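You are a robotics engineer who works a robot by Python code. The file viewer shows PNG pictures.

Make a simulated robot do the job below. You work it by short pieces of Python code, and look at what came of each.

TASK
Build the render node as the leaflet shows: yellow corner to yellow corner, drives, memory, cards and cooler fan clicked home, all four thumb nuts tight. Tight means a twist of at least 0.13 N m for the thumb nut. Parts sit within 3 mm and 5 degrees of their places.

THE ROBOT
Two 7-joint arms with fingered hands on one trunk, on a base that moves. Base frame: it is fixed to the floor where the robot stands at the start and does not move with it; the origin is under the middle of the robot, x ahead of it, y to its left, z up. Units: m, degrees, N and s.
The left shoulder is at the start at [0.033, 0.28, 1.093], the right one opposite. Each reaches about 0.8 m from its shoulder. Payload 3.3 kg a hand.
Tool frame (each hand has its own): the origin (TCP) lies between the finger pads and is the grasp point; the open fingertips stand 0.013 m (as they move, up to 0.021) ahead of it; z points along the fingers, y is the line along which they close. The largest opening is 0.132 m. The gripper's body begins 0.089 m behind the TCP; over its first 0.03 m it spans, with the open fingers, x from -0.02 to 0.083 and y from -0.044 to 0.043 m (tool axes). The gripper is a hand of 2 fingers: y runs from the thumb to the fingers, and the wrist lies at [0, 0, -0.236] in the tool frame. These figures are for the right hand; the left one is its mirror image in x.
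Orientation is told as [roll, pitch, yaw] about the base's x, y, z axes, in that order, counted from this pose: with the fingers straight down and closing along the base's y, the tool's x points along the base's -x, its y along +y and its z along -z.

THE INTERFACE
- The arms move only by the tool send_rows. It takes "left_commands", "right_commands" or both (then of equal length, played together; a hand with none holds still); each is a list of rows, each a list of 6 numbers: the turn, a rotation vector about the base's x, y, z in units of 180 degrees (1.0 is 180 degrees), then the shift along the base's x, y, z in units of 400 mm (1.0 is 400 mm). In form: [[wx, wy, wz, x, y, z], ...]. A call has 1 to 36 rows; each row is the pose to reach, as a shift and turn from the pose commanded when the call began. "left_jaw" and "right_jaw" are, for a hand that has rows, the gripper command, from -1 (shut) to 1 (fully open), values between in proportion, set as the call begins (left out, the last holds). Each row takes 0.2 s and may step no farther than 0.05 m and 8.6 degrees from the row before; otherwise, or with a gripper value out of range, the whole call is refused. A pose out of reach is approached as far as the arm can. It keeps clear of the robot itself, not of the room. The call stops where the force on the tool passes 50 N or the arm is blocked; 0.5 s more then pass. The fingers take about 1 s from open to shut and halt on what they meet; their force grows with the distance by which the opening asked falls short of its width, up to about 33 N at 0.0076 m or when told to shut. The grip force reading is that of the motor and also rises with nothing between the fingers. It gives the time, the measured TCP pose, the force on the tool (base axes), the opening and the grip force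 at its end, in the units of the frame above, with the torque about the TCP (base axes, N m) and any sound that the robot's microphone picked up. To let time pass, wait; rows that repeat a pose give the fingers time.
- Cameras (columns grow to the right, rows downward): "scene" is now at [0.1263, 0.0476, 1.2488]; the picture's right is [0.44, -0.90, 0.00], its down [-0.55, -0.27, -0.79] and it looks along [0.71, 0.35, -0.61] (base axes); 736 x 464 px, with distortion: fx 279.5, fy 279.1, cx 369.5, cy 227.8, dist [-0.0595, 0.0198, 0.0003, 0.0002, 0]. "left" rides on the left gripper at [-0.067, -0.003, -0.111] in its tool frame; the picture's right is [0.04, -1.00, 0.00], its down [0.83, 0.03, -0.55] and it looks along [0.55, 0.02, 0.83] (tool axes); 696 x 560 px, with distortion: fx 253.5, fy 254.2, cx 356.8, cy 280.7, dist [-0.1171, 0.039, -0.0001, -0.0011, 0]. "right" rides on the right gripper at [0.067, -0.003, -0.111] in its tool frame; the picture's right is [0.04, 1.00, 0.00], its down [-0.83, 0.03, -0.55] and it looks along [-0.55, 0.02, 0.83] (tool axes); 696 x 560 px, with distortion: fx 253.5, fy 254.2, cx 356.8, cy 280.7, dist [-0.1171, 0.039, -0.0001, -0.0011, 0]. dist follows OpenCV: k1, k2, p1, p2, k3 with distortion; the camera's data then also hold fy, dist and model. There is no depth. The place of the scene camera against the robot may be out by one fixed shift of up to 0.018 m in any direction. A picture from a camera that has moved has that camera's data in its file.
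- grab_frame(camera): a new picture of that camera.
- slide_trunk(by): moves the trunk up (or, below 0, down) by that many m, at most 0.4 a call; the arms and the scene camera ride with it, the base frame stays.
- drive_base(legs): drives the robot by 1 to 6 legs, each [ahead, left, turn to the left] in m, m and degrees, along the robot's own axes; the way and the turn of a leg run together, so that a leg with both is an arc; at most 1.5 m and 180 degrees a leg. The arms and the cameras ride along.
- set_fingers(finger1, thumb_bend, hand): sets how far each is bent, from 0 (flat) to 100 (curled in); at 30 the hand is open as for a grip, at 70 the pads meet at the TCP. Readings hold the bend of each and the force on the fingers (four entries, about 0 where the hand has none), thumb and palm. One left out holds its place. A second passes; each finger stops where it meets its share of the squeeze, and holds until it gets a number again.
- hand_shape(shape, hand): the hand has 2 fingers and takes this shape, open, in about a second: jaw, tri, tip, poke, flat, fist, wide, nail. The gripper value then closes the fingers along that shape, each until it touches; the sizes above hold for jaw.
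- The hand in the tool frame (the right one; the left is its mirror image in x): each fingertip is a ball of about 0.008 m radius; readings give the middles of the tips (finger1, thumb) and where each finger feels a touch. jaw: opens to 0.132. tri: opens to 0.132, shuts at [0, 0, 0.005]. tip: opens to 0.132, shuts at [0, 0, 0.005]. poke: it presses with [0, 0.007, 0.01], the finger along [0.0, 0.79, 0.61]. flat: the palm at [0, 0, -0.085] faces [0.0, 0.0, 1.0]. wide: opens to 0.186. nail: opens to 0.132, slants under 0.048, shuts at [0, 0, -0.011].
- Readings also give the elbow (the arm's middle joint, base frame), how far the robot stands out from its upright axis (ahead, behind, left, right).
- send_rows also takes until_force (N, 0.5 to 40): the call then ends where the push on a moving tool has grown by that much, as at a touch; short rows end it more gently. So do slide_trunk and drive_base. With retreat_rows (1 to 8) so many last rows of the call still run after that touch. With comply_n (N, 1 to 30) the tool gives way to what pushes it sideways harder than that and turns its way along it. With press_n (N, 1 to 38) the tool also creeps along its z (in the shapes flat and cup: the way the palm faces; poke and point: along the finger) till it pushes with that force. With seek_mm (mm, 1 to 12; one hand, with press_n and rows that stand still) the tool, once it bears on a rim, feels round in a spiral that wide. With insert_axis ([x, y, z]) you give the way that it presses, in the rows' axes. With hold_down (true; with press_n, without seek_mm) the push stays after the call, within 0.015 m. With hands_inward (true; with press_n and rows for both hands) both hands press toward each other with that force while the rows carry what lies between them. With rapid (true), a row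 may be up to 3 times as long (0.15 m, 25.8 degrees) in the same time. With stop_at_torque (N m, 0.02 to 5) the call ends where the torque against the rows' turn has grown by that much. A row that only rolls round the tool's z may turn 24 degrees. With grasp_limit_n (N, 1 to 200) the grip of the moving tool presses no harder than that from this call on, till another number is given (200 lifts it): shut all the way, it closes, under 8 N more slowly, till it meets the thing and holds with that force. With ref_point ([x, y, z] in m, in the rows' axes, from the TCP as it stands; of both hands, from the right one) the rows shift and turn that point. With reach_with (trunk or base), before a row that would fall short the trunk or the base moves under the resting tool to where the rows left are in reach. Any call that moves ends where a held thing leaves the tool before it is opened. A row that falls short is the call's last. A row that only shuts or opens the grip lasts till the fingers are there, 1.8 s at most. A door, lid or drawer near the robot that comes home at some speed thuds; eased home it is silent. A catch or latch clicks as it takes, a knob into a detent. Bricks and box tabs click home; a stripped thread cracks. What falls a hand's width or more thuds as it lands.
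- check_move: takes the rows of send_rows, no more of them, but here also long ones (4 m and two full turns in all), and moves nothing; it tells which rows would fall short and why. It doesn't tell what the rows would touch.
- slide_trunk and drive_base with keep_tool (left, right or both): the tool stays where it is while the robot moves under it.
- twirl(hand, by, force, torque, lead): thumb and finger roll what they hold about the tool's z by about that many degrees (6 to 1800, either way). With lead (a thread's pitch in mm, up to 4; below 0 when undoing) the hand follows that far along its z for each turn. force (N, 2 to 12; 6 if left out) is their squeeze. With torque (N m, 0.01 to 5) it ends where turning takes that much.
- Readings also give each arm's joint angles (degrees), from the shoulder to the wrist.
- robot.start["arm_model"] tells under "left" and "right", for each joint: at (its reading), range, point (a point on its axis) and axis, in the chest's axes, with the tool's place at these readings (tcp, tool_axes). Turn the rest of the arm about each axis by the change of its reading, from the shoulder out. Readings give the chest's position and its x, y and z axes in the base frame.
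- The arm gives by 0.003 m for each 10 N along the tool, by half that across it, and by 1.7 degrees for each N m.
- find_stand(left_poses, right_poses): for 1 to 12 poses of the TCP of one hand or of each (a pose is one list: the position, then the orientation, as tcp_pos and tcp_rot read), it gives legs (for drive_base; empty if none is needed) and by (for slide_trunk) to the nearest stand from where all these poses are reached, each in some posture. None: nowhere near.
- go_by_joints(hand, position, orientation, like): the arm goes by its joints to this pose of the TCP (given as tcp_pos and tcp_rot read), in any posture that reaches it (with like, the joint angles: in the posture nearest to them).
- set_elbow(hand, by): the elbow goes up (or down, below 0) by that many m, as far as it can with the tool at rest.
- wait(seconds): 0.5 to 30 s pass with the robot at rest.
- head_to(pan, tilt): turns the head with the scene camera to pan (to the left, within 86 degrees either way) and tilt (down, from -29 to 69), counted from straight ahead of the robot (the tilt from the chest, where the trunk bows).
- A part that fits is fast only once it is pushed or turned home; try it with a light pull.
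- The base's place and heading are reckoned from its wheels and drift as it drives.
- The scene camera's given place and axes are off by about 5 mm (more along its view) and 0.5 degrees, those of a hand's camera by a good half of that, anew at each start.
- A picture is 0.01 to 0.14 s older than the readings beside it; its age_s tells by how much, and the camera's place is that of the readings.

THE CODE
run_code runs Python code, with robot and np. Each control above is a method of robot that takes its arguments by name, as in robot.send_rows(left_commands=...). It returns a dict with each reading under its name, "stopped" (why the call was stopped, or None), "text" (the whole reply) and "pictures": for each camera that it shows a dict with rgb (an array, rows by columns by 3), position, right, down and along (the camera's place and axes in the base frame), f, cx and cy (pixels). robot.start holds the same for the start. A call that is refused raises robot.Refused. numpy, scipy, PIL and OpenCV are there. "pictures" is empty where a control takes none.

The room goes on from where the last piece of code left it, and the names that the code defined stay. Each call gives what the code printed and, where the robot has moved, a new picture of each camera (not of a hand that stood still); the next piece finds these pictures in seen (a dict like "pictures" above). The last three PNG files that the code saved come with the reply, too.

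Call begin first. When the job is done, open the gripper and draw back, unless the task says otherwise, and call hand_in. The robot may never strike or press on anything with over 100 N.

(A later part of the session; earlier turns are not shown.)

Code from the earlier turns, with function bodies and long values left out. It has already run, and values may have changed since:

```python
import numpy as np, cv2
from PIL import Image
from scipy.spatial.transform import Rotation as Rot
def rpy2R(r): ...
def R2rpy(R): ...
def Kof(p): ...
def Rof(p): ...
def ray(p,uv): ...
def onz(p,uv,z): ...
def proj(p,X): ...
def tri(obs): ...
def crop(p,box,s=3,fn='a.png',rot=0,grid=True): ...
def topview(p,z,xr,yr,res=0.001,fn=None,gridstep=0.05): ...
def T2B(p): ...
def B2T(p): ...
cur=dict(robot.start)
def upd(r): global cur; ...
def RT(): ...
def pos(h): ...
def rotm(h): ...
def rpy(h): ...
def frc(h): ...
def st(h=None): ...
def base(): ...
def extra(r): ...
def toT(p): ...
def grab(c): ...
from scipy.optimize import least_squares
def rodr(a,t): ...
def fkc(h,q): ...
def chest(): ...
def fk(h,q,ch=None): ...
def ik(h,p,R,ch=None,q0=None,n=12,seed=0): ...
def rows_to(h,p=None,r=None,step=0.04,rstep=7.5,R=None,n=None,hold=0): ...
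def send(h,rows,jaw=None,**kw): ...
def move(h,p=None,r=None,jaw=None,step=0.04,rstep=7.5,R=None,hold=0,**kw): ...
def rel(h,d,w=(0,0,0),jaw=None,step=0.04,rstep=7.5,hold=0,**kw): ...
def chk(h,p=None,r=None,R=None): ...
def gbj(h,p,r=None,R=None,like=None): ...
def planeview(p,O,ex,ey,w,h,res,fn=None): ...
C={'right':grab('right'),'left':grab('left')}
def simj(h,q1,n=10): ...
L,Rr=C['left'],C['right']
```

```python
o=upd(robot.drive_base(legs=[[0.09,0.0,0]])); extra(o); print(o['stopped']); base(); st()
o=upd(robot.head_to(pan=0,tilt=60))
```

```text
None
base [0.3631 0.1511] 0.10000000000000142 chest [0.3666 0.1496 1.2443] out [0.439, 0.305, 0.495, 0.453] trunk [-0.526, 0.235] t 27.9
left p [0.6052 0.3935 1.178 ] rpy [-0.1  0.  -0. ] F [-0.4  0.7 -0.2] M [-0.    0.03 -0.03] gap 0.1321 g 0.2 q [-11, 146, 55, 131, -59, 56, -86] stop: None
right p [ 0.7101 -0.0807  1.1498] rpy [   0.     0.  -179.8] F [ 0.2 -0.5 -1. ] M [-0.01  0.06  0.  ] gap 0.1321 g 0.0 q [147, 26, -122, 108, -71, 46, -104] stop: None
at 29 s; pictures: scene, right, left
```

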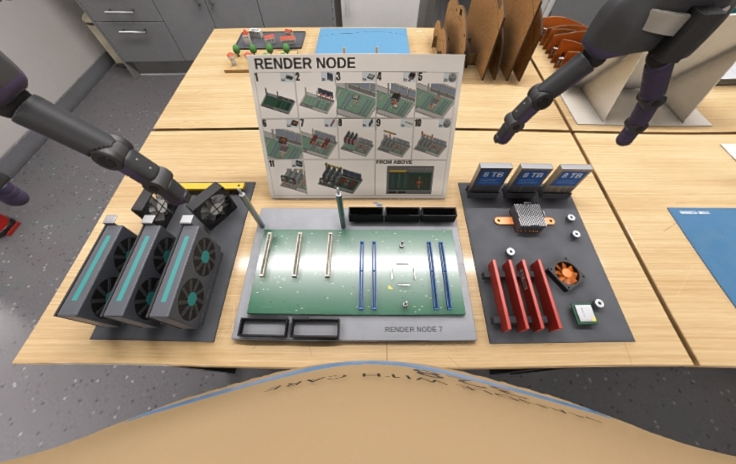

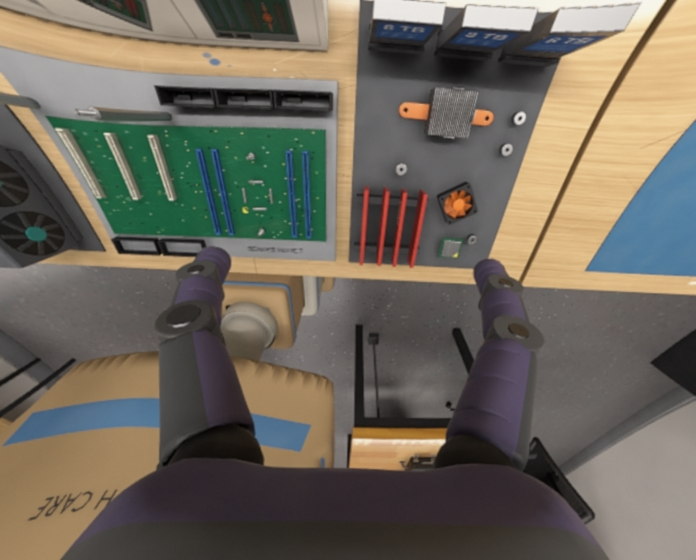

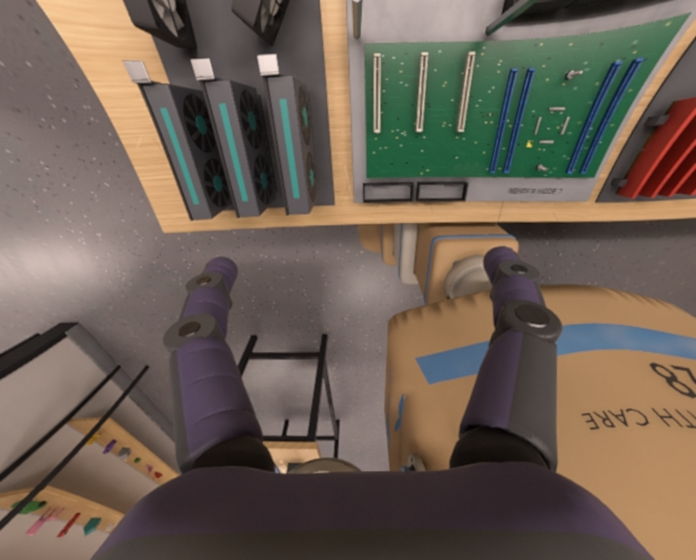

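```python
def grab(c):
    r=upd(robot.grab_frame(camera=c)); p=toT(r['pictures'][c]); p['cam']=c
    if c!='scene': p['tcp']=pos(c); p['R']=rotm(c); p['q']=list(cur[c+'_joint angles'])
    return p
def smove(h,p=None,r=None,R=None,**kw):
    t=chk(h,p,r,R)
    if not t.startswith('every row'):
        raise RuntimeError('not reachable: '+t)
    return move(h,p,r,R=R,**kw)
CAL=[]
for p,r in [((0.74,0.02,1.02),(0,0,180)),((0.70,0.06,0.95),(0,0,180)),((0.70,0.04,0.96),(0,20,180)),((0.68,0.06,0.96),(0,0,135)),((0.66,0.04,0.96),(0,0,90)),((0.66,0.06,0.97),(0,20,90))]:
    smove('right',p,r,hold=1); st('right'); CAL.append(grab('right'))
def sheet(ps,fn,cols=3,sc=0.7):
    ims=[cv2.resize(p['rgb'],None,fx=sc,fy=sc,interpolation=cv2.INTER_AREA) for p in ps]
    while len(ims)%cols: ims.append(ims[0]*0)
    Image.fromarray(np.vstack([np.hstack(ims[i:i+cols]) for i in range(0,len(ims),cols)])).save(fn)
sheet(CAL,'a.png')
```

```text
> right joints allow a turn about the tool's z of: [270.0, -90.0]
right p [0.7381 0.0195 1.0201] rpy [   0.    -0.3 -179.9] F [-0.4 -0.3 -0.4] M [ 0.03 -0.04  0.03] gap 0.1321 g 0.1 q [124, 10, -119, 102, -61, 28, -90] stop: None
  > right joints allow a turn about the tool's z of: [250.0, -100.0]
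right p [0.7022 0.0608 0.951 ] rpy [  0.1   0.3 179.9] F [0.2 0.  0.9] M [ 0.01 -0.03 -0.01] gap 0.1321 g 0.1 q [116, 2, -120, 106, -56, 16, -78] stop: None
  > right joints allow a turn about the tool's z of: [230.0, -110.0]
right p [0.6996 0.0406 0.96  ] rpy [ -0.1  20.  179.8] F [-0.   0.2  0.3] M [-0.04 -0.01  0.02] gap 0.1321 g 0.1 q [120, 0, -119, 128, -61, -10, -57] stop: None
  > right joints allow a turn about the tool's z of: [200.0, -150.0]
right p [0.6809 0.059  0.9588] rpy [  0.    0.2 135.1] F [0.4 1.  0.3] M [-0.02  0.01  0.  ] gap 0.1321 g 0.1 q [115, 4, -114, 112, -61, 14, -30] stop: None
  > right joints allow a turn about the tool's z of: [150.0, -190.0]
right p [0.6589 0.0404 0.9598] rpy [-0.2 -0.2 89.8] F [-0.1  0.3  0. ] M [-0.01 -0.02 -0.02] gap 0.1321 g 0.0 q [112, 9, -110, 119, -66, 10, 19] stop: None
  > right joints allow a turn about the tool's z of: [160.0, -10.0]
right p [0.6615 0.0595 0.9689] rpy [ 0.4 20.1 90.2] F [ 0.2  0.3 -0.5] M [ 0.02 -0.03  0.01] gap 0.1321 g 0.0 q [113, -15, -111, 96, -81, 25, 14] stop: None
at 38 s; pictures: scene, right, a.png
```

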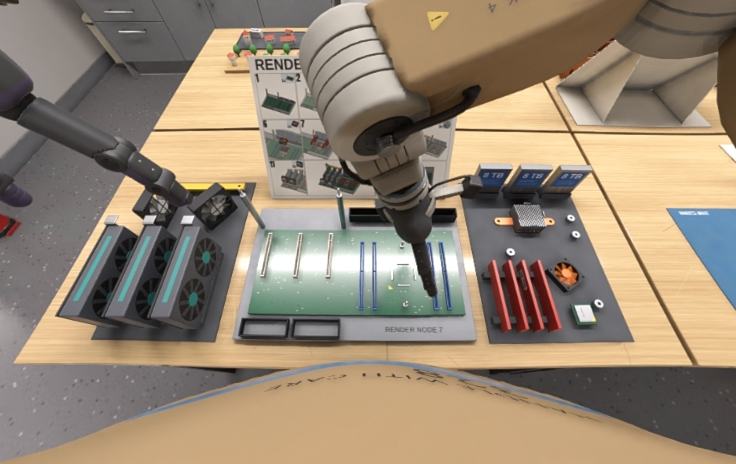

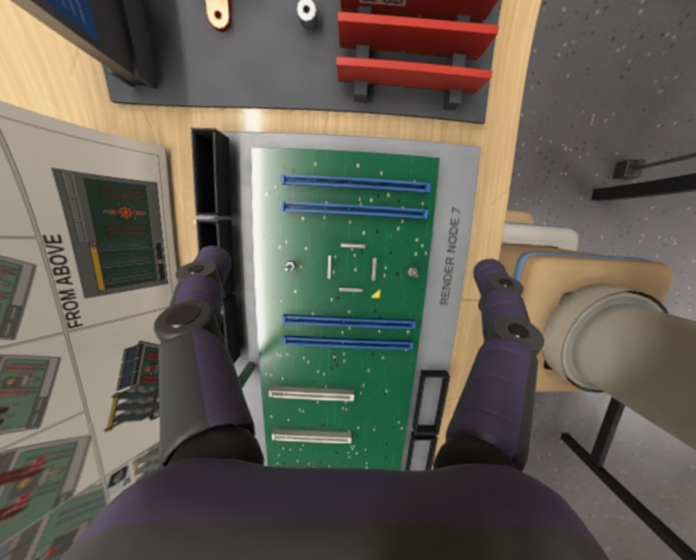

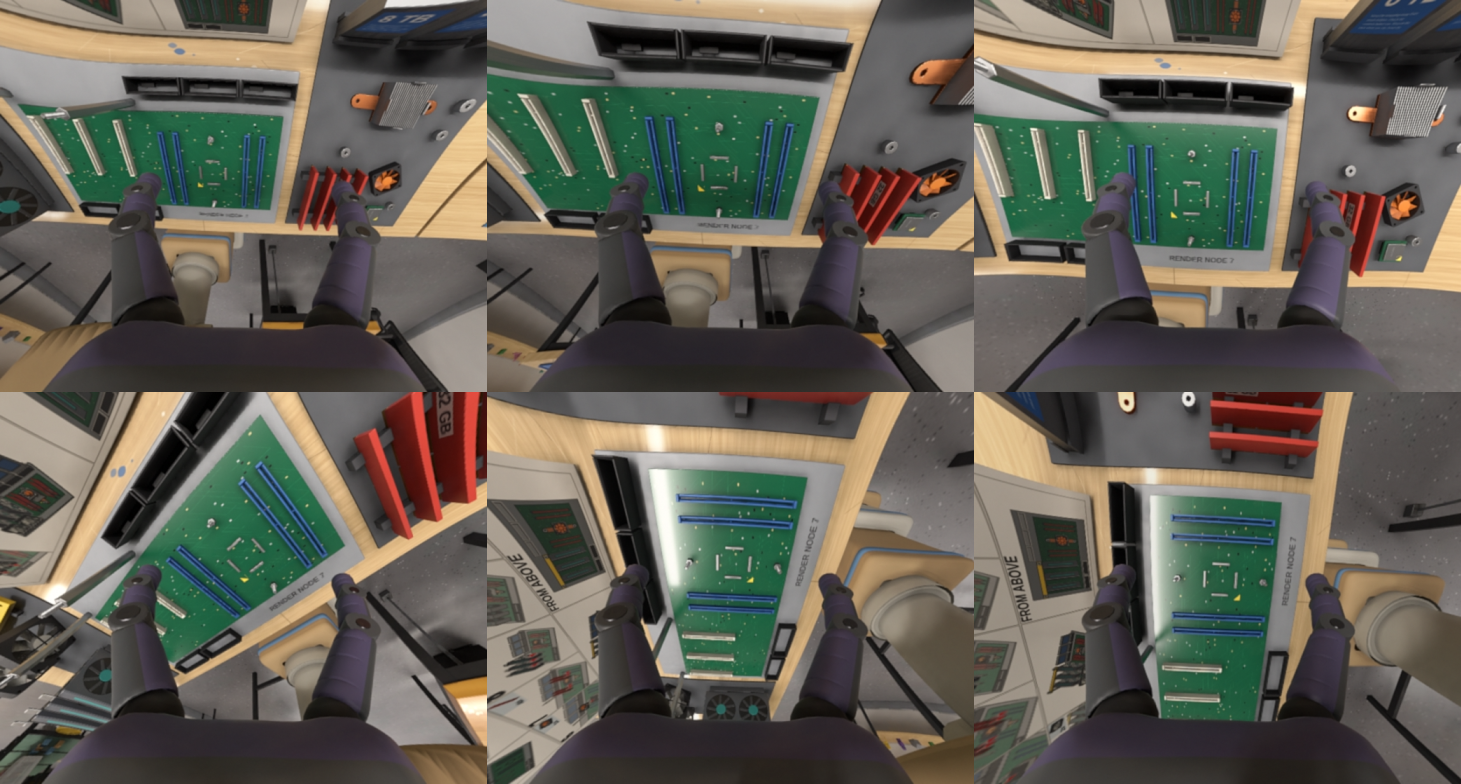

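```python
for p,r in [((0.66,0.05,0.96),(0,0,45)),((0.65,0.06,0.95),(0,0,0)),((0.64,0.06,0.92),(0,0,0)),((0.65,0.05,0.95),(15,0,0)),((0.66,0.05,0.92),(0,0,90)),((0.68,0.07,0.92),(0,0,180)),((0.68,0.06,0.95),(0,0,220))]:
    try: smove('right',p,r,hold=1)
    except RuntimeError as e: print(p,r,e); continue
    st('right'); CAL.append(grab('right'))
sheet(CAL[6:],'a.png')
```

```text
> right joints allow a turn about the tool's z of: [110.0, -240.0]
right p [0.6603 0.0503 0.9611] rpy [-0.  -0.1 45.2] F [ 0.3  0.1 -0.6] M [0.01 0.02 0.01] gap 0.1321 g 0.1 q [113, 7, -110, 118, -65, 11, 64] stop: None
  > right joints allow a turn about the tool's z of: [60.0, -290.0]
right p [0.649  0.0591 0.9515] rpy [-0.3  0.3 -0.4] F [ 0.1  0.4 -0.3] M [-0.02  0.04 -0.04] gap 0.1321 g 0.2 q [108, 5, -107, 117, -69, 9, 111] stop: None
  > right joints allow a turn about the tool's z of: [60.0, -290.0]
right p [0.6394 0.061  0.9198] rpy [0.1 0.  0.2] F [-0.2 -0.2  0.8] M [ 0.02  0.02 -0.02] gap 0.1321 g 0.1 q [104, 4, -110, 118, -68, 3, 112] stop: None
  > right joints allow a turn about the tool's z of: [70.0, -270.0]
right p [0.6508 0.05   0.9487] rpy [14.8 -0.1  0.1] F [-0.3 -0.3  0.2] M [0.01 0.02 0.01] gap 0.1321 g 0.0 q [105, 24, -107, 128, -58, 0, 103] stop: None
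  > right joints allow a turn about the tool's z of: [160.0, -200.0]
right p [0.6601 0.0495 0.92  ] rpy [ 0.5 -0.2 90.1] F [ 0.2  0.  -0.1] M [ 0.04 -0.01  0.02] gap 0.1321 g 0.0 q [110, 5, -117, 116, -60, 7, 18] stop: None
  > right joints allow a turn about the tool's z of: [250.0, -100.0]
right p [0.6795 0.0694 0.9207] rpy [ -0.4  -0.2 179.7] F [-0.2 -0.  -0.9] M [0.02 0.02 0.05] gap 0.1321 g 0.0 q [115, -2, -126, 109, -48, 12, -72] stop: None
  > right joints allow a turn about the tool's z of: [290.0, -70.0]
right p [0.6786 0.0609 0.9491] rpy [   0.     0.1 -139.8] F [-0.1  0.3  0.9] M [-0.   -0.01  0.  ] gap 0.1321 g 0.0 q [122, -1, -127, 112, -44, 16, -110] stop: None
at 51 s; pictures: scene, right, a.png
```

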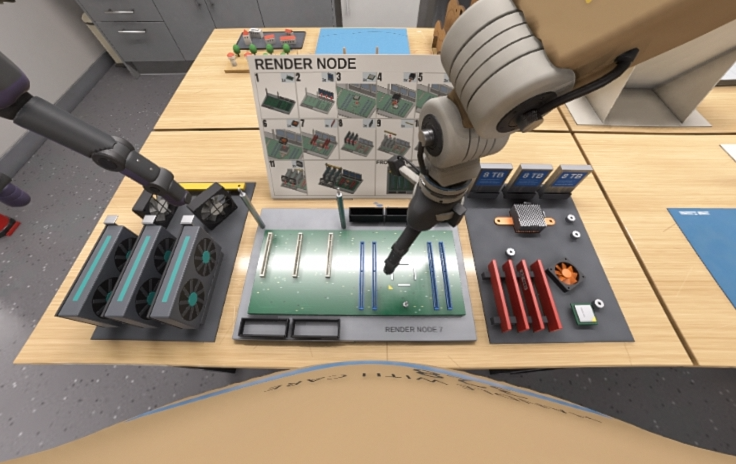

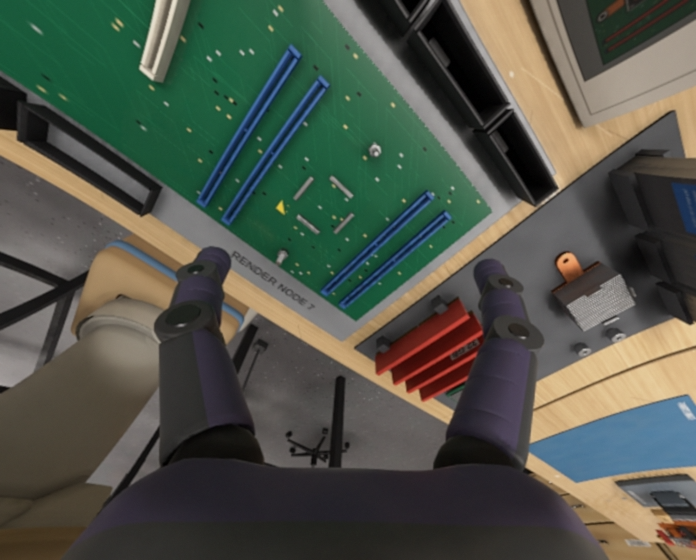

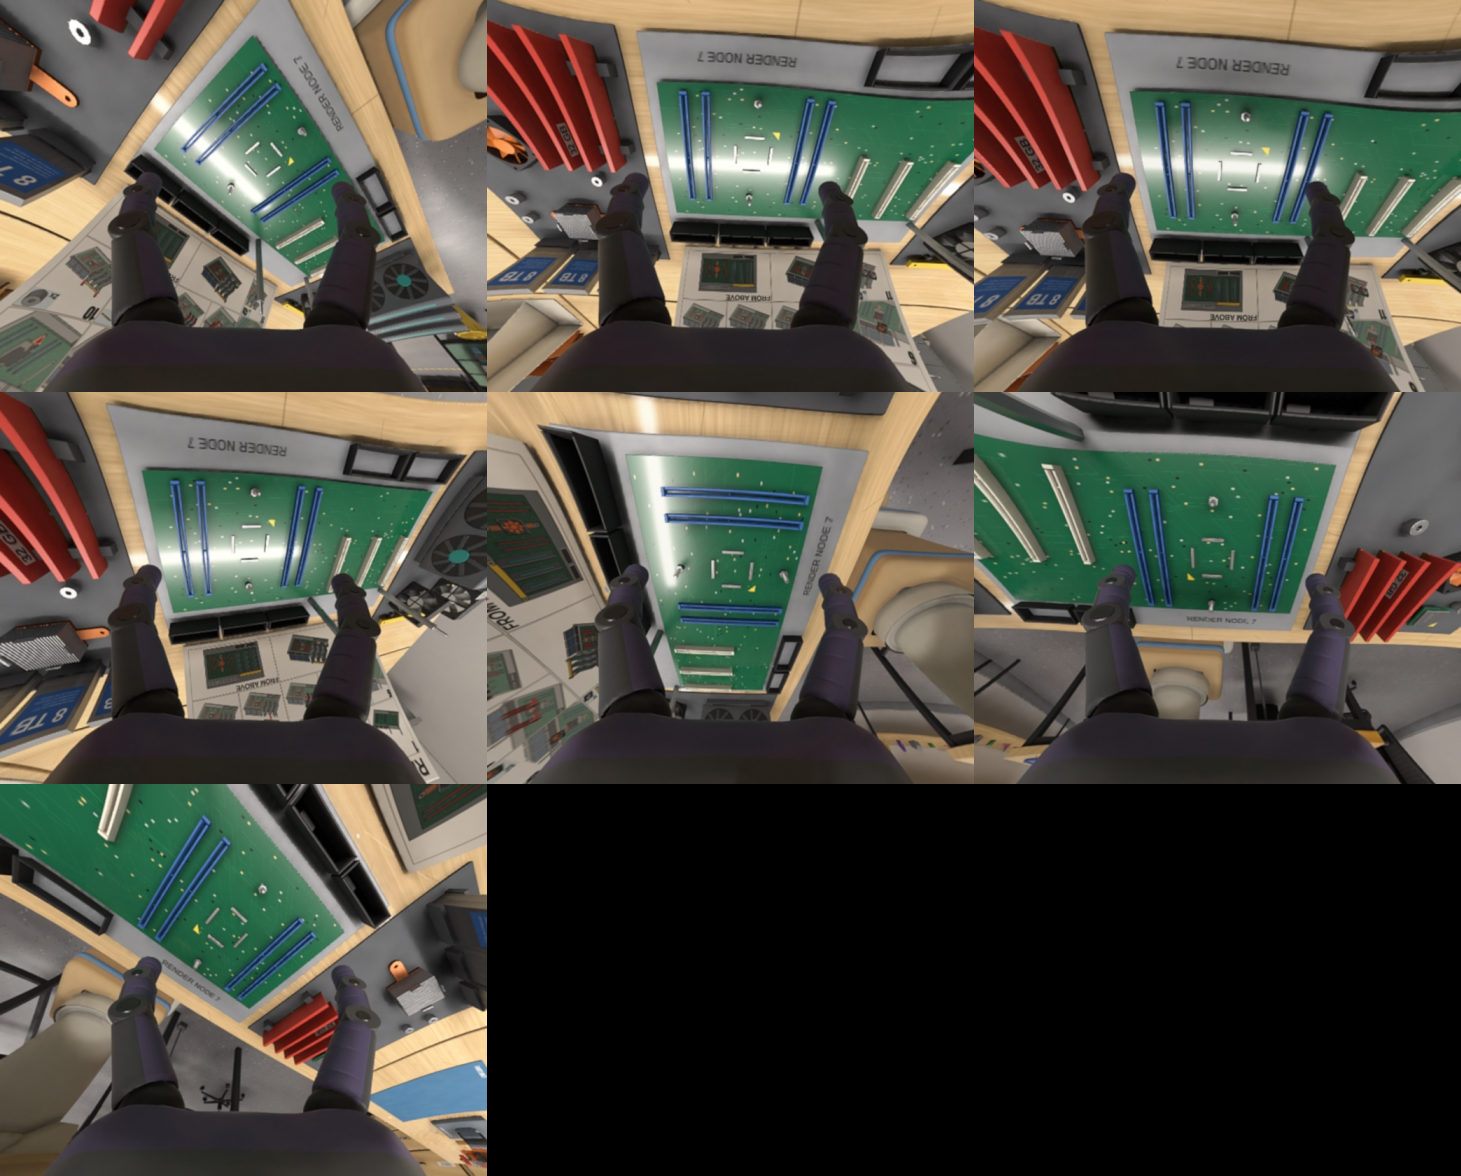

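```python
def specks(p):
    im=p['rgb'].astype('f4'); r,g,b=im[...,0],im[...,1],im[...,2]
    med=cv2.medianBlur(p['rgb'],11).astype('f4')
    green=(med[...,1]>med[...,0]*1.35)&(med[...,1]>med[...,2]*1.15)&(med[...,1]>40)
    green=cv2.erode(green.astype('u1'),np.ones((5,5),'u1'))>0
    d=cv2.GaussianBlur(r-med[...,0],(0,0),0.7)
    n,lab,stt,cen=cv2.connectedComponentsWithStats((d>22).astype('u1'))
    out=[]
    for i in range(1,n):
        x,y,w,h,a=stt[i]
        if a<3 or a>60 or max(w,h)>11: continue
        m=lab==i
        if not green[m].all(): continue
        ww=(d-15)*m; ys,xs=np.nonzero(m); wv=ww[m]
        if d[m].max()<38: continue
        out.append((np.sum(xs*wv)/wv.sum(),np.sum(ys*wv)/wv.sum()))
    return np.array(out)
def rays(p,uvs):
    q=cv2.undistortPointsIter(np.array(uvs,float).reshape(-1,1,2),Kof(p),np.array(p['dist'],float),None,None,(3,100,1e-9))[:,0]
    return np.c_[q,np.ones(len(q))]@Rof(p).T
def onzs(p,uvs,z):
    d=rays(p,uvs); o=p['position']; return o+d*((z-o[2])/d[:,2])[:,None]
def yellow(p,guess):
    im=p['rgb'].astype('f4'); u=proj(p,guess)
    y=np.minimum(im[...,0],im[...,1])-im[...,2]
    yy,xx=np.mgrid[:im.shape[0],:im.shape[1]]
    m=((y>70)&(np.hypot(xx-u[0],yy-u[1])<28)).astype('u1')
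    n,lab,stt,cen=cv2.connectedComponentsWithStats(m)
    if n<2: return None
    return cen[1+np.argmax(stt[1:,4])]
Y=[yellow(p,(0.633,0.109,0.83)) for p in CAL]
print(Y)
print(tri([(p,y) for p,y in zip(CAL,Y) if y is not None]))
for p in CAL: p['sp']=specks(p)
print([len(p['sp']) for p in CAL])
```

```text
[array([285.25, 264.25]), array([304.3429, 269.6   ]), array([284.3784, 307.4865]), array([348.8205, 267.641 ]), array([376.5714, 268.8   ]), array([376.3333, 294.4872]), array([415.0976, 230.0732]), array([414.0893, 192.8036]), array([417.2787, 214.2951]), array([388.6735, 185.6327]), array([379.    , 281.5116]), array([308.3585, 264.717 ]), array([280.3158, 207.2105])]
(array([0.6353, 0.1092, 0.842 ]), [0.0013, 0.0016, 0.0023, 0.0007, 0.0013, 0.0011, 0.0007, 0.0014, 0.0027, 0.0022, 0.0009, 0.0018, 0.0019])
[48, 62, 59, 41, 28, 49, 24, 42, 41, 35, 34, 62, 44]
at 51 s; pictures: none, as the robot has not moved
```

```python
HE={'right':np.zeros(6),'left':np.zeros(6),'scene':np.zeros(6)}
def fix(p,d=None):
    q=dict(p); raw=p.get('raw') or {k:p[k] for k in ['position','right','down','along']}
    d=HE[p['cam']] if d is None else d
    R=Rof(raw); Rn=R@Rot.from_rotvec(d[3:6]).as_matrix()
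    q['raw']=raw; q['position']=raw['position']+R@d[:3]; q['right'],q['down'],q['along']=Rn.T
    return q
def cluster(ps,z,tol):
    allp=[]
    for i,p in enumerate(ps):
        if len(p['sp'])==0: continue
        for uv,X in zip(p['sp'],onzs(p,p['sp'],z)): allp.append((i,uv,X))
    XY=np.array([a[2][:2] for a in allp]); used=np.zeros(len(allp),bool); D=np.linalg.norm(XY[:,None]-XY[None],axis=2); tr=[]
    for k in np.argsort(-(D<tol).sum(1)):
        if used[k]: continue
        idx=np.nonzero((D[k]<tol)&~used)[0]; c=XY[idx].mean(0); best={}
        for j in idx:
            i=allp[j][0]; e=np.linalg.norm(XY[j]-c)
            if i not in best or e<best[i][0]: best[i]=(e,j)
        used[idx]=True
        if len(best)>=4: tr.append((c,[(i,allp[j][1]) for i,(e,j) in best.items()]))
    return tr
def fy(x):
    return np.concatenate([proj(fix(p,np.r_[x[3:6],x[6:9]]),x[:3])-y for p,y in zip(CAL,Y)]+[x[3:6]/0.003*0.5,x[6:9]/0.005*0.5])
o=least_squares(fy,np.r_[0.635,0.109,0.842,np.zeros(6)],x_scale=0.001); print(o.x,np.abs(o.fun).mean())
HE['right']=o.x[3:9].copy(); zb=o.x[2]
def BA(ps,cam,zb,tol):
    tr=cluster([fix(p) for p in ps],zb,tol); n=len(tr)
    obs={}
    for k,(c,l) in enumerate(tr):
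        for i,uv in l: obs.setdefault(i,[]).append((k,uv))
    obs={i:(np.array([a for a,b in v]),np.array([b for a,b in v])) for i,v in obs.items()}
    def f(x):
        X=np.c_[x[7:].reshape(-1,2),np.full(n,x[6])]
        return np.concatenate([(proj(fix(ps[i],x[:6]),X[k])-uv).ravel() for i,(k,uv) in obs.items()]+[x[:3]/0.003*0.5,x[3:6]/0.005*0.5])
    o=least_squares(f,np.r_[HE[cam],zb,np.array([t[0] for t in tr]).ravel()],x_scale=0.001,loss='soft_l1',f_scale=0.5)
    HE[cam]=o.x[:6].copy(); e=o.fun[:-6].reshape(-1,2); j=0
    print('n',n,'obs',len(e),'rms',np.sqrt((e**2).mean()),'HE',o.x[:3]*1000,np.degrees(o.x[3:6]),'z',o.x[6])
    per=[]
    for i,(k,uv) in obs.items(): per.append((i,e[j:j+len(k)].mean(0).round(2).tolist())); j+=len(k)
    return o.x[6],o.x[7:].reshape(-1,2),sorted(per)
for tol in [0.002,0.0016]:
    zb,MAP,per=BA(CAL,'right',zb,tol)
print(per)
```

```text
[ 0.6333  0.1099  0.8401  0.0012  0.0001 -0.0051 -0.0001  0.0035 -0.0081] 0.4932217310542242
n 66 obs 504 rms 0.5864143641727229 HE [ 1.3358 -0.3364 -3.8637] [-0.099   0.2846 -0.9924] z 0.8405882302175736
n 68 obs 520 rms 0.5597007476285384 HE [ 1.4642 -0.5471 -3.5718] [-0.1488  0.2578 -0.9964] z 0.840668374352846
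[(0, [0.14, 0.1]), (1, [0.34, 0.22]), (2, [0.41, -0.05]), (3, [-0.14, 0.29]), (4, [-0.26, -1.0]), (5, [-0.21, 0.56]), (6, [-0.2, -0.7]), (7, [-0.44, 0.2]), (8, [0.04, 0.03]), (9, [0.64, -1.15]), (10, [-0.48, 0.39]), (11, [0.34, 0.08]), (12, [-0.63, -1.0])]
at 51 s; pictures: none, as the robot has not moved
```

```python
def pert(p,e):
    q=dict(p); dR=Rot.from_rotvec(e[3:]).as_matrix()
    q['position']=p['position']+e[:3]
    for k in ['right','down','along']: q[k]=dR@p[k]
    return q
from scipy.sparse import lil_matrix
def BA2(ps,cam,zb,tol,sp=0.0005,sr=0.0017,E0=None):
    m=len(ps); E0=np.zeros((m,6)) if E0 is None else E0
    tr=cluster([pert(fix(p),e) for p,e in zip(ps,E0)],zb,tol); n=len(tr)
    obs={}
    for k,(c,l) in enumerate(tr):
        for i,uv in l: obs.setdefault(i,[]).append((k,uv))
    obs={i:(np.array([a for a,b in v]),np.array([b for a,b in v])) for i,v in obs.items()}
    def f(x):
        E=x[7:7+6*m].reshape(m,6); X=np.c_[x[7+6*m:].reshape(-1,2),np.full(n,x[6])]
        return np.concatenate([(proj(pert(fix(ps[i],x[:6]),E[i]),X[k])-uv).ravel() for i,(k,uv) in obs.items()]+[x[:3]/0.003*0.25,x[3:6]/0.007*0.25,(E/np.r_[[sp]*3,[sr]*3]).ravel()*0.25])
    o=least_squares(f,np.r_[HE[cam],zb,E0.ravel(),np.array([t[0] for t in tr]).ravel()],x_scale=0.001,loss='soft_l1',f_scale=0.5,max_nfev=12)
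    HE[cam]=o.x[:6].copy(); e=o.fun[:-6-6*m].reshape(-1,2); E=o.x[7:7+6*m].reshape(m,6)
    print('n',n,'obs',len(e),'rms',np.sqrt((e**2).mean()),'med',np.median(abs(e)),'HE',o.x[:3]*1000,np.degrees(o.x[3:6]),'z',o.x[6])
    return o.x[6],o.x[7+6*m:].reshape(-1,2),E
zb,MAP,E=BA2(CAL,'right',zb,0.002)
print(np.c_[E[:,:3]*1000,np.degrees(E[:,3:])].round(2))
for p in CAL: print(p['R'].T@(p['position']-p['tcp']), np.degrees(Rot.from_matrix(p['R'].T@Rof(p)).as_rotvec()))
```

```text
n 68 obs 534 rms 0.14785588073860645 med 0.06251479451699993 HE [ 1.756  -0.2716 -2.7491] [-0.0819  0.138  -0.7584] z 0.840775266187096
[[-0.2  -0.45  0.21 -0.02  0.07 -0.01]
 [-0.29  0.22  0.2  -0.13  0.04 -0.02]
 [-0.04 -1.18 -0.12  0.06  0.05  0.  ]
 [ 0.12 -0.15  0.53  0.06  0.04 -0.03]
 [ 0.14 -0.18 -1.27 -0.08  0.01 -0.05]
 [-0.15  0.53  0.45  0.03 -0.05  0.04]
 [-0.2  -0.75  0.37 -0.04  0.03  0.06]
 [ 0.26 -0.51 -0.09 -0.03  0.    0.1 ]
 [ 0.36  0.52 -0.8   0.02  0.06  0.  ]
 [-1.17  0.39  0.39 -0.02  0.09 -0.04]
 [ 0.68  0.7  -0.44  0.04  0.03  0.08]
 [-0.12  0.12 -0.15 -0.04 -0.    0.03]
 [ 0.1   0.85  0.17  0.06 -0.   -0.08]]
[ 0.0682 -0.0036 -0.1109] [-26.7324 -25.5393  84.9882]
[ 0.0665 -0.0025 -0.1096] [-26.6561 -25.7096  84.7519]
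[ 0.0672 -0.0031 -0.1106] [-26.6603 -25.6471  84.8604]
[ 0.0659 -0.0019 -0.11  ] [-26.7635 -25.4923  84.9342]
[ 0.0667 -0.003  -0.1124] [-26.6625 -25.5574  84.7382]
[ 0.0685 -0.0028 -0.1103] [-26.8206 -25.6161  84.9617]
[ 0.0672 -0.0019 -0.1109] [-26.681  -25.6299  84.9329]
[ 0.0673 -0.0022 -0.1093] [-26.7339 -25.6021  84.9342]
[ 0.0669 -0.0034 -0.1096] [-26.7107 -25.7038  85.0626]
[ 0.0662 -0.0032 -0.1105] [-26.9757 -25.5821  84.934 ]
[ 0.0674 -0.0008 -0.1111] [-26.6252 -25.6787  84.9728]
[ 0.0657 -0.0034 -0.1107] [-26.6569 -25.5455  84.9032]
[ 0.0656 -0.0015 -0.1105] [-26.6731 -25.5354  84.9162]
at 51 s; pictures: none, as the robot has not moved
```

```python
TR=[pert(fix(p),e) for p,e in zip(CAL,E)]
a=np.array([p['R'].T@(t['position']-p['tcp']) for p,t in zip(CAL,TR)]); print('true cam - tcp',a.mean(0),a.std(0))
b=np.array([p['R'].T@(t['position']-fix(p)['position']) for p,t in zip(CAL,TR)]); print('true - rep',b.std(0))
c=np.array([p['R'].T@(p['position']-p['tcp']) for p in CAL]); print('rep - tcp',c.mean(0),c.std(0))
g=[grab('right') for i in range(3)]
for p in g: print(p['tcp'],p['position'],p['q'])
```

```text
true cam - tcp [ 0.0687 -0.0009 -0.1126] [0.0008 0.0006 0.0007]
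true - rep [0.0005 0.0005 0.0005]
rep - tcp [ 0.0669 -0.0026 -0.1105] [0.0009 0.0008 0.0008]
[0.6786 0.0609 0.9491] [0.7276 0.1043 1.0597] [122.3, -1.3, -127.2, 112.5, -44.4, 16.1, -110.3]
[0.6786 0.0609 0.9491] [0.7276 0.1043 1.0597] [122.3, -1.3, -127.2, 112.5, -44.4, 16.1, -110.3]
[0.6786 0.0609 0.9491] [0.7276 0.1043 1.0597] [122.3, -1.3, -127.2, 112.5, -44.4, 16.1, -110.3]
at 51 s; pictures: none, as the robot has not moved
```

```python
def tv(p,z,ur,vr,res=0.00025,fn=None,g=0.01):
    im=planeview(p,(ur[1],vr[1],z),(0,-1,0),(-1,0,0),vr[1]-vr[0],ur[1]-ur[0],res)
    if g:
        for x in np.arange(np.ceil(ur[0]/g),ur[1]/g)*g:
            i=int(round((ur[1]-x)/res)); cv2.line(im,(0,i),(8,i),(255,255,0),1); cv2.putText(im,'%d'%round(x*1000),(10,i+4),0,.38,(255,255,0),1)
        for y in np.arange(np.ceil(vr[0]/g),vr[1]/g)*g:
            j=int(round((vr[1]-y)/res)); cv2.line(im,(j,0),(j,8),(255,255,0),1); cv2.putText(im,'%d'%round(y*1000),(j-12,20),0,.38,(255,255,0),1)
    if fn: Image.fromarray(im).save(fn)
    return im
tv(TR[11],zb,(0.56,0.85),(-0.06,0.24),0.00025,'a.png')
tv(TR[8],zb,(0.52,0.85),(-0.06,0.24),0.00028,'b.png')
tv(TR[1],zb,(0.52,0.85),(-0.06,0.42),0.0004,'c.png',0.02);
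```

```text
at 51 s; pictures: a.png, b.png, c.png
```

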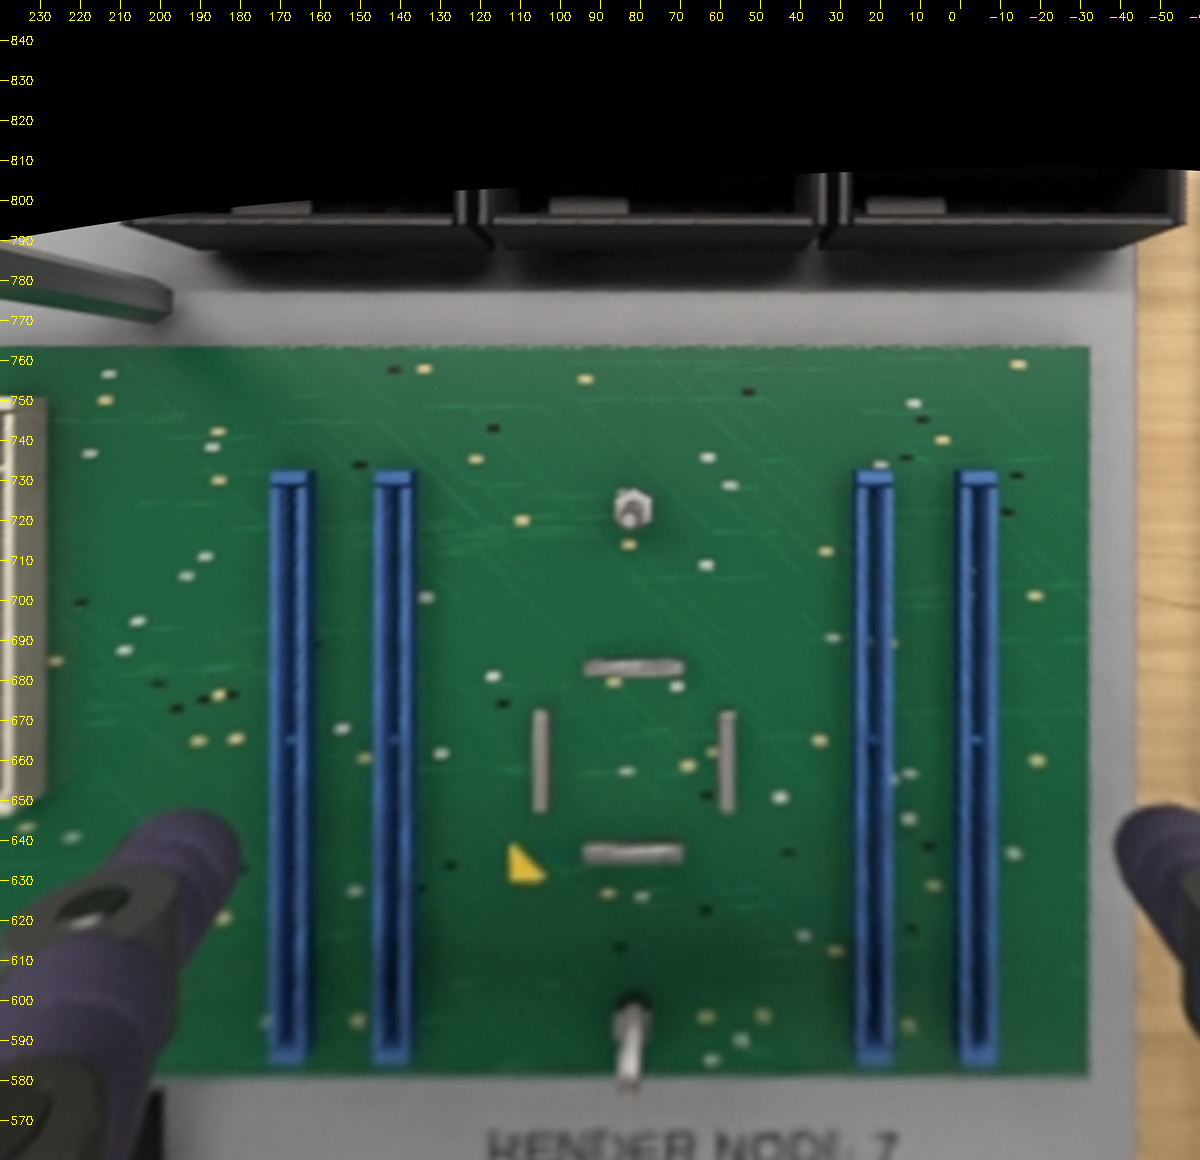

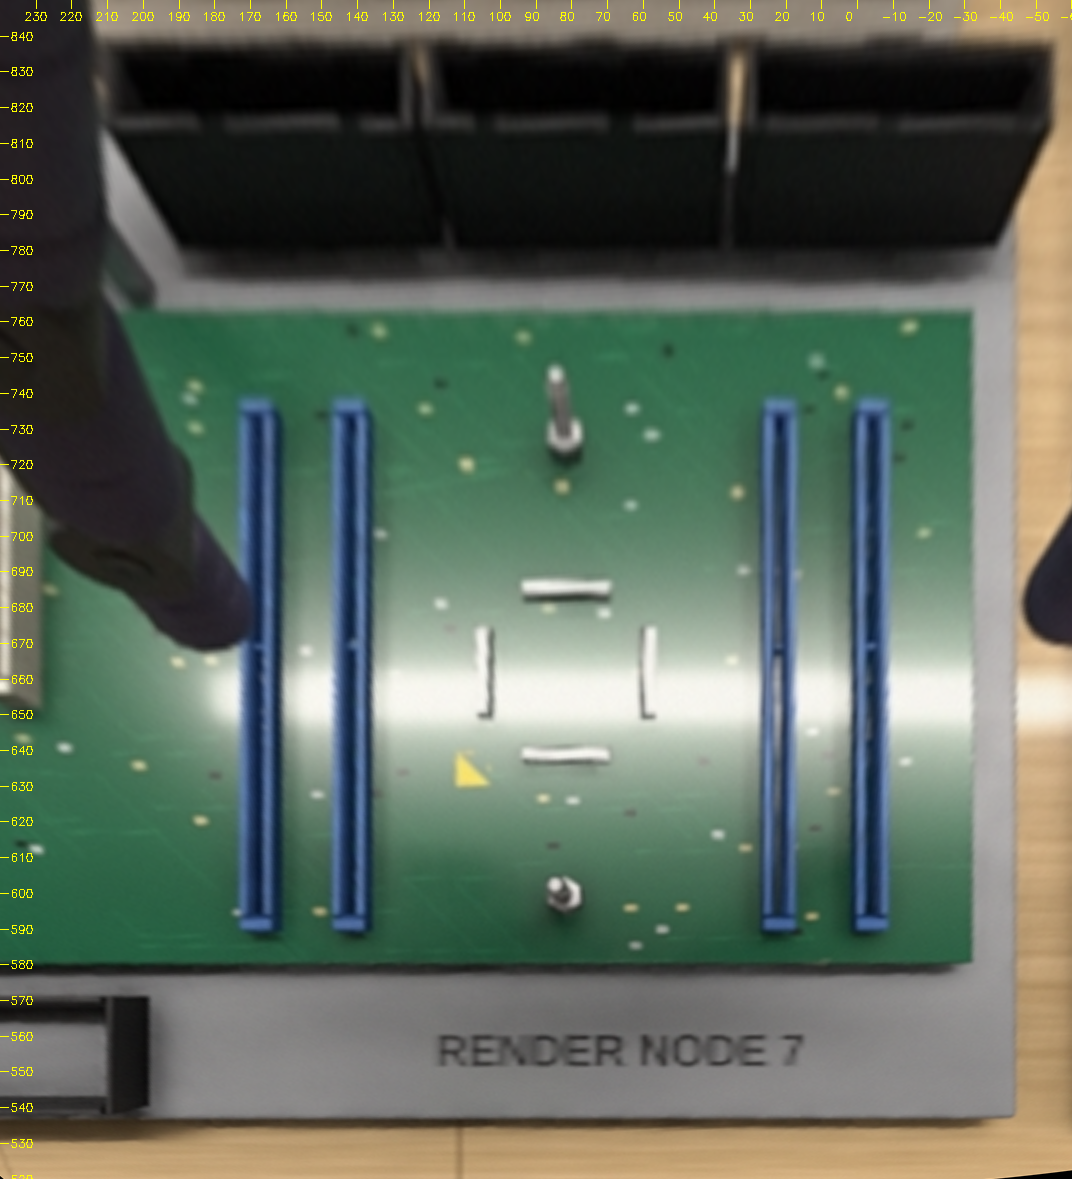

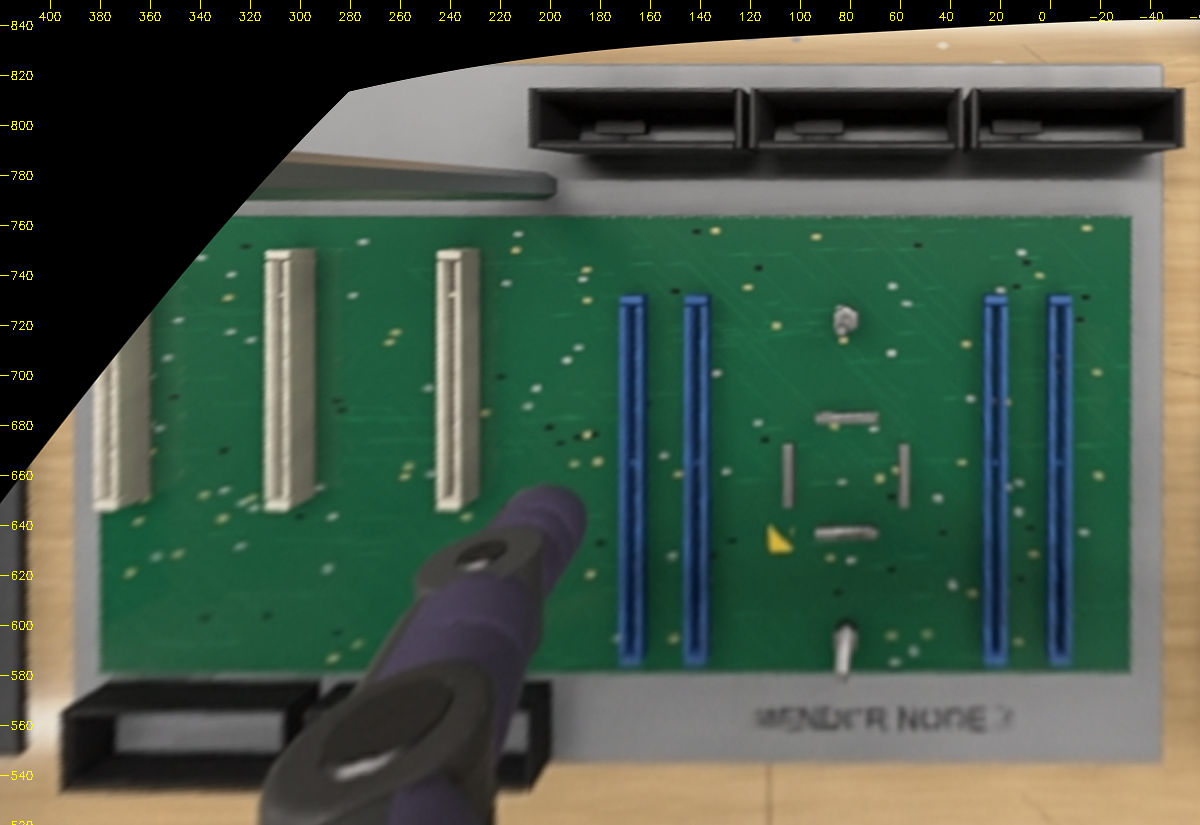

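```python
ZB=zb
CT={'right':(a.mean(0), Rot.from_matrix([p['R'].T@Rof(t) for p,t in zip(CAL,TR)]).mean().as_matrix())}
def best(p):
    q=fix(p)
    if p['cam'] in CT:
        t,Rc=CT[p['cam']]; p2=p['tcp']+p['R']@t; R2=p['R']@Rc; R1=Rof(q)
        q['position']=0.65*q['position']+0.35*p2
        Rn=Rot.from_rotvec(0.35*Rot.from_matrix(R2@R1.T).as_rotvec()).as_matrix()@R1
        q['right'],q['down'],q['along']=Rn.T
    return q
def look(c): return best(grab(c))
def trip(obs,z):
    A=np.zeros((3,3));b=np.zeros(3);rs=[]
    for p,uv in obs:
        o=p['position']; d=np.array([uv[0]/1000,uv[1]/1000,z])-o; d/=np.linalg.norm(d);M=np.eye(3)-np.outer(d,d);A+=M;b+=M@o;rs.append((o,M))
    X=np.linalg.solve(A,b); return X,[round(float(np.linalg.norm(M@(X-o)))*1000,1) for o,M in rs]
M=[]
for p,r in [((0.70,-0.02,1.02),(0,0,180)),((0.78,-0.18,1.03),(0,15,180)),((0.70,-0.18,0.97),(0,15,180)),((0.62,-0.18,0.96),(0,10,180)),((0.66,-0.2,0.97),(0,0,90)),((0.72,-0.18,0.99),(0,0,0))]:
    try: smove('right',p,r,hold=1)
    except RuntimeError as e: print(p,r,e); continue
    st('right'); M.append(look('right'))
sheet(M,'a.png')
```

```text
> right joints allow a turn about the tool's z of: [260.0, -90.0]
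right p [ 0.7005 -0.0206  1.0213] rpy [  0.3   0.2 179.9] F [-0.3 -0.5  1. ] M [-0.01 -0.02 -0.01] gap 0.1321 g 0.0 q [133, 16, -127, 118, -51, 25, -82] stop: None
  > right joints allow a turn about the tool's z of: [290.0, -60.0]
right p [ 0.7806 -0.1812  1.0289] rpy [  -0.2   14.7 -179.9] F [ 0.3 -0.5 -0.2] M [0.02 0.   0.01] gap 0.1321 g 0.0 q [131, 46, -129, 115, -65, 8, -115] stop: None
  > right joints allow a turn about the tool's z of: [270.0, -70.0]
right p [ 0.6998 -0.1782  0.9707] rpy [  -0.2   15.2 -179.8] F [ 1.1 -0.5  0.2] M [-0.01  0.01 -0.02] gap 0.1321 g 0.0 q [124, 55, -127, 137, -67, -8, -103] stop: None
(0.62, -0.18, 0.96) (0, 10, 180) not reachable: right hand would fall short: row 2, 3 (row 2: joint 3, 4 at its end (1 is at the shoulder); short by 0.01 m and 0.0 degrees; the last pose is in reach with the trunk moved by 0.1 m; with reach_with the robot looks for a place from which the rows are in reach)
right fingertips at the last pose, as now bent (base frame): [[0.669, -0.05, 0.955], [0.623, 0.092, 0.954]]
  > right joints allow a turn about the tool's z of: [190.0, -150.0]
right p [ 0.6592 -0.2018  0.9697] rpy [ 0.6 -0.  89.7] F [ 0.5 -0.3 -0.2] M [ 0.03 -0.02 -0.04] gap 0.1321 g 0.1 q [125, 56, -127, 129, -72, 10, -21] stop: None
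  > right joints allow a turn about the tool's z of: [110.0, -240.0]
right p [ 0.7203 -0.1776  0.9896] rpy [-0.3  0.1  0. ] F [ 0.2 -0.2  1. ] M [ 0.02 -0.02  0.04] gap 0.1321 g 0.1 q [121, 46, -120, 114, -75, 15, 65] stop: None
at 62 s; pictures: scene, right, a.png
```

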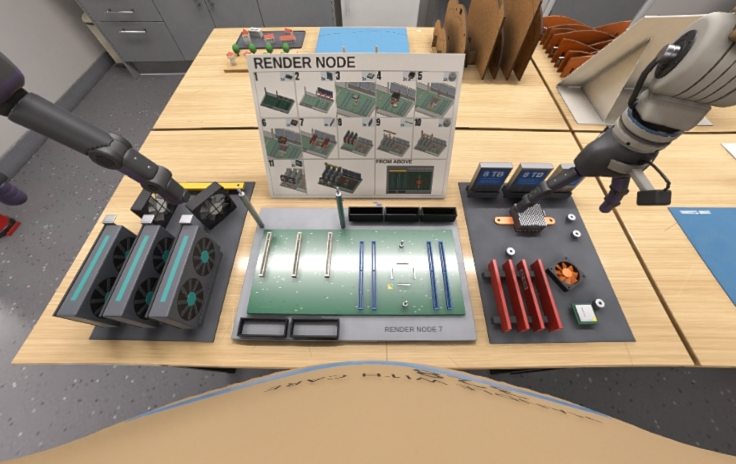

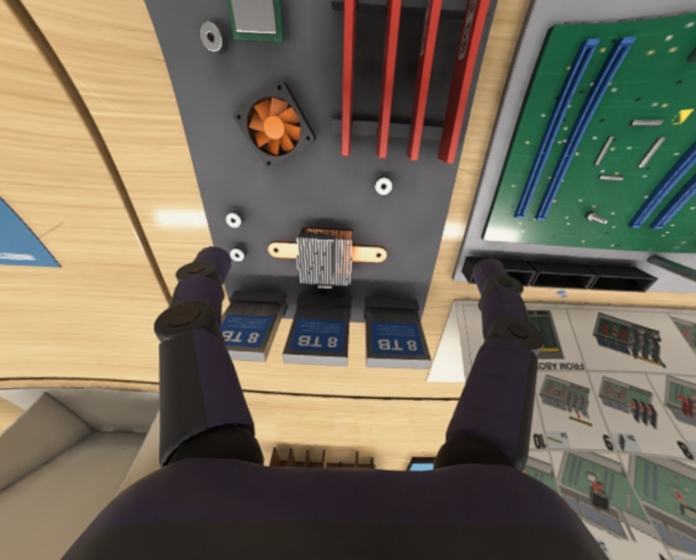

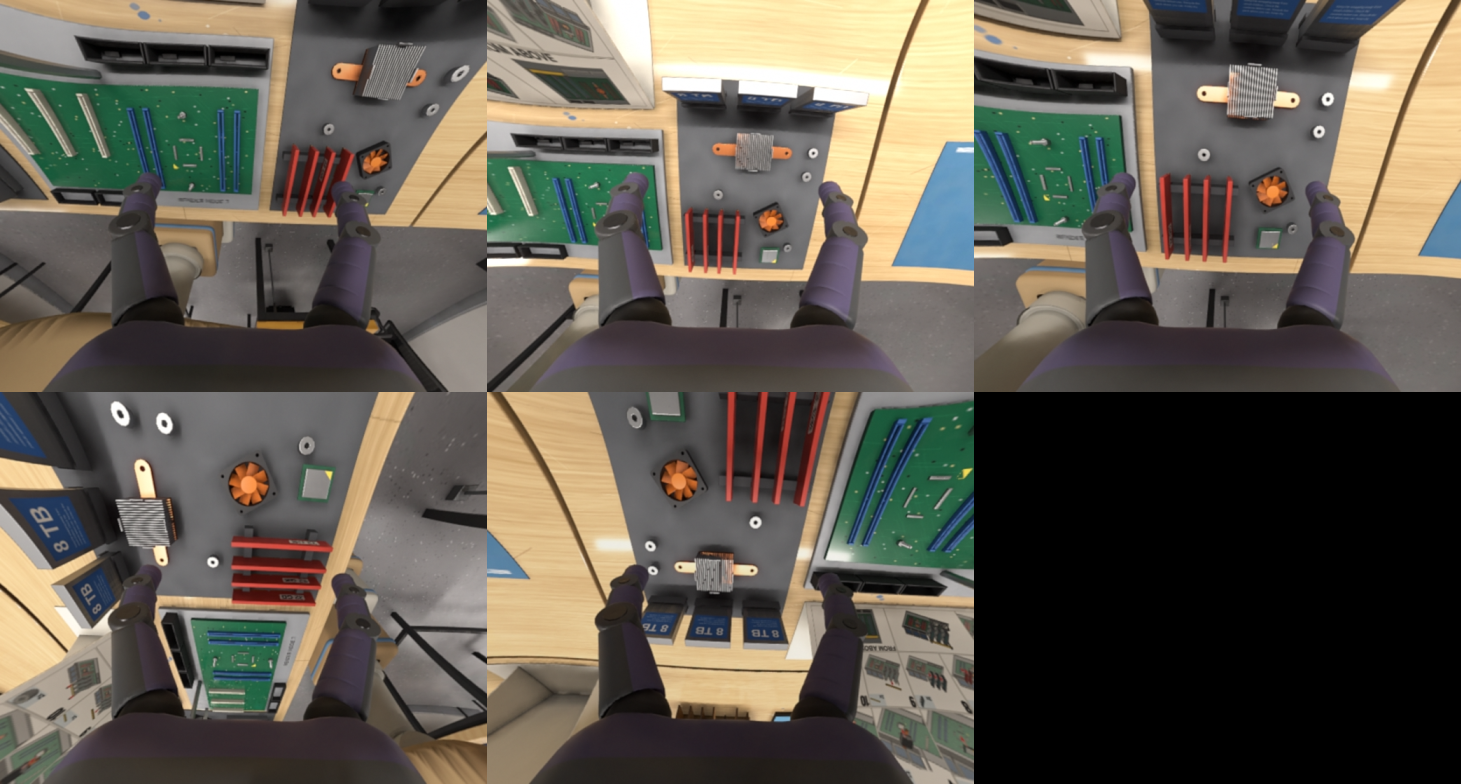

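```python
tv(M[1],0.93,(0.78,0.93),(-0.36,-0.03),0.0003,'a.png')
tv(M[4],0.93,(0.76,0.93),(-0.36,-0.03),0.0003,'b.png')
tv(M[2],0.83,(0.52,0.9),(-0.36,-0.03),0.00035,'c.png');
```

```text
at 62 s; pictures: a.png, b.png, c.png
```

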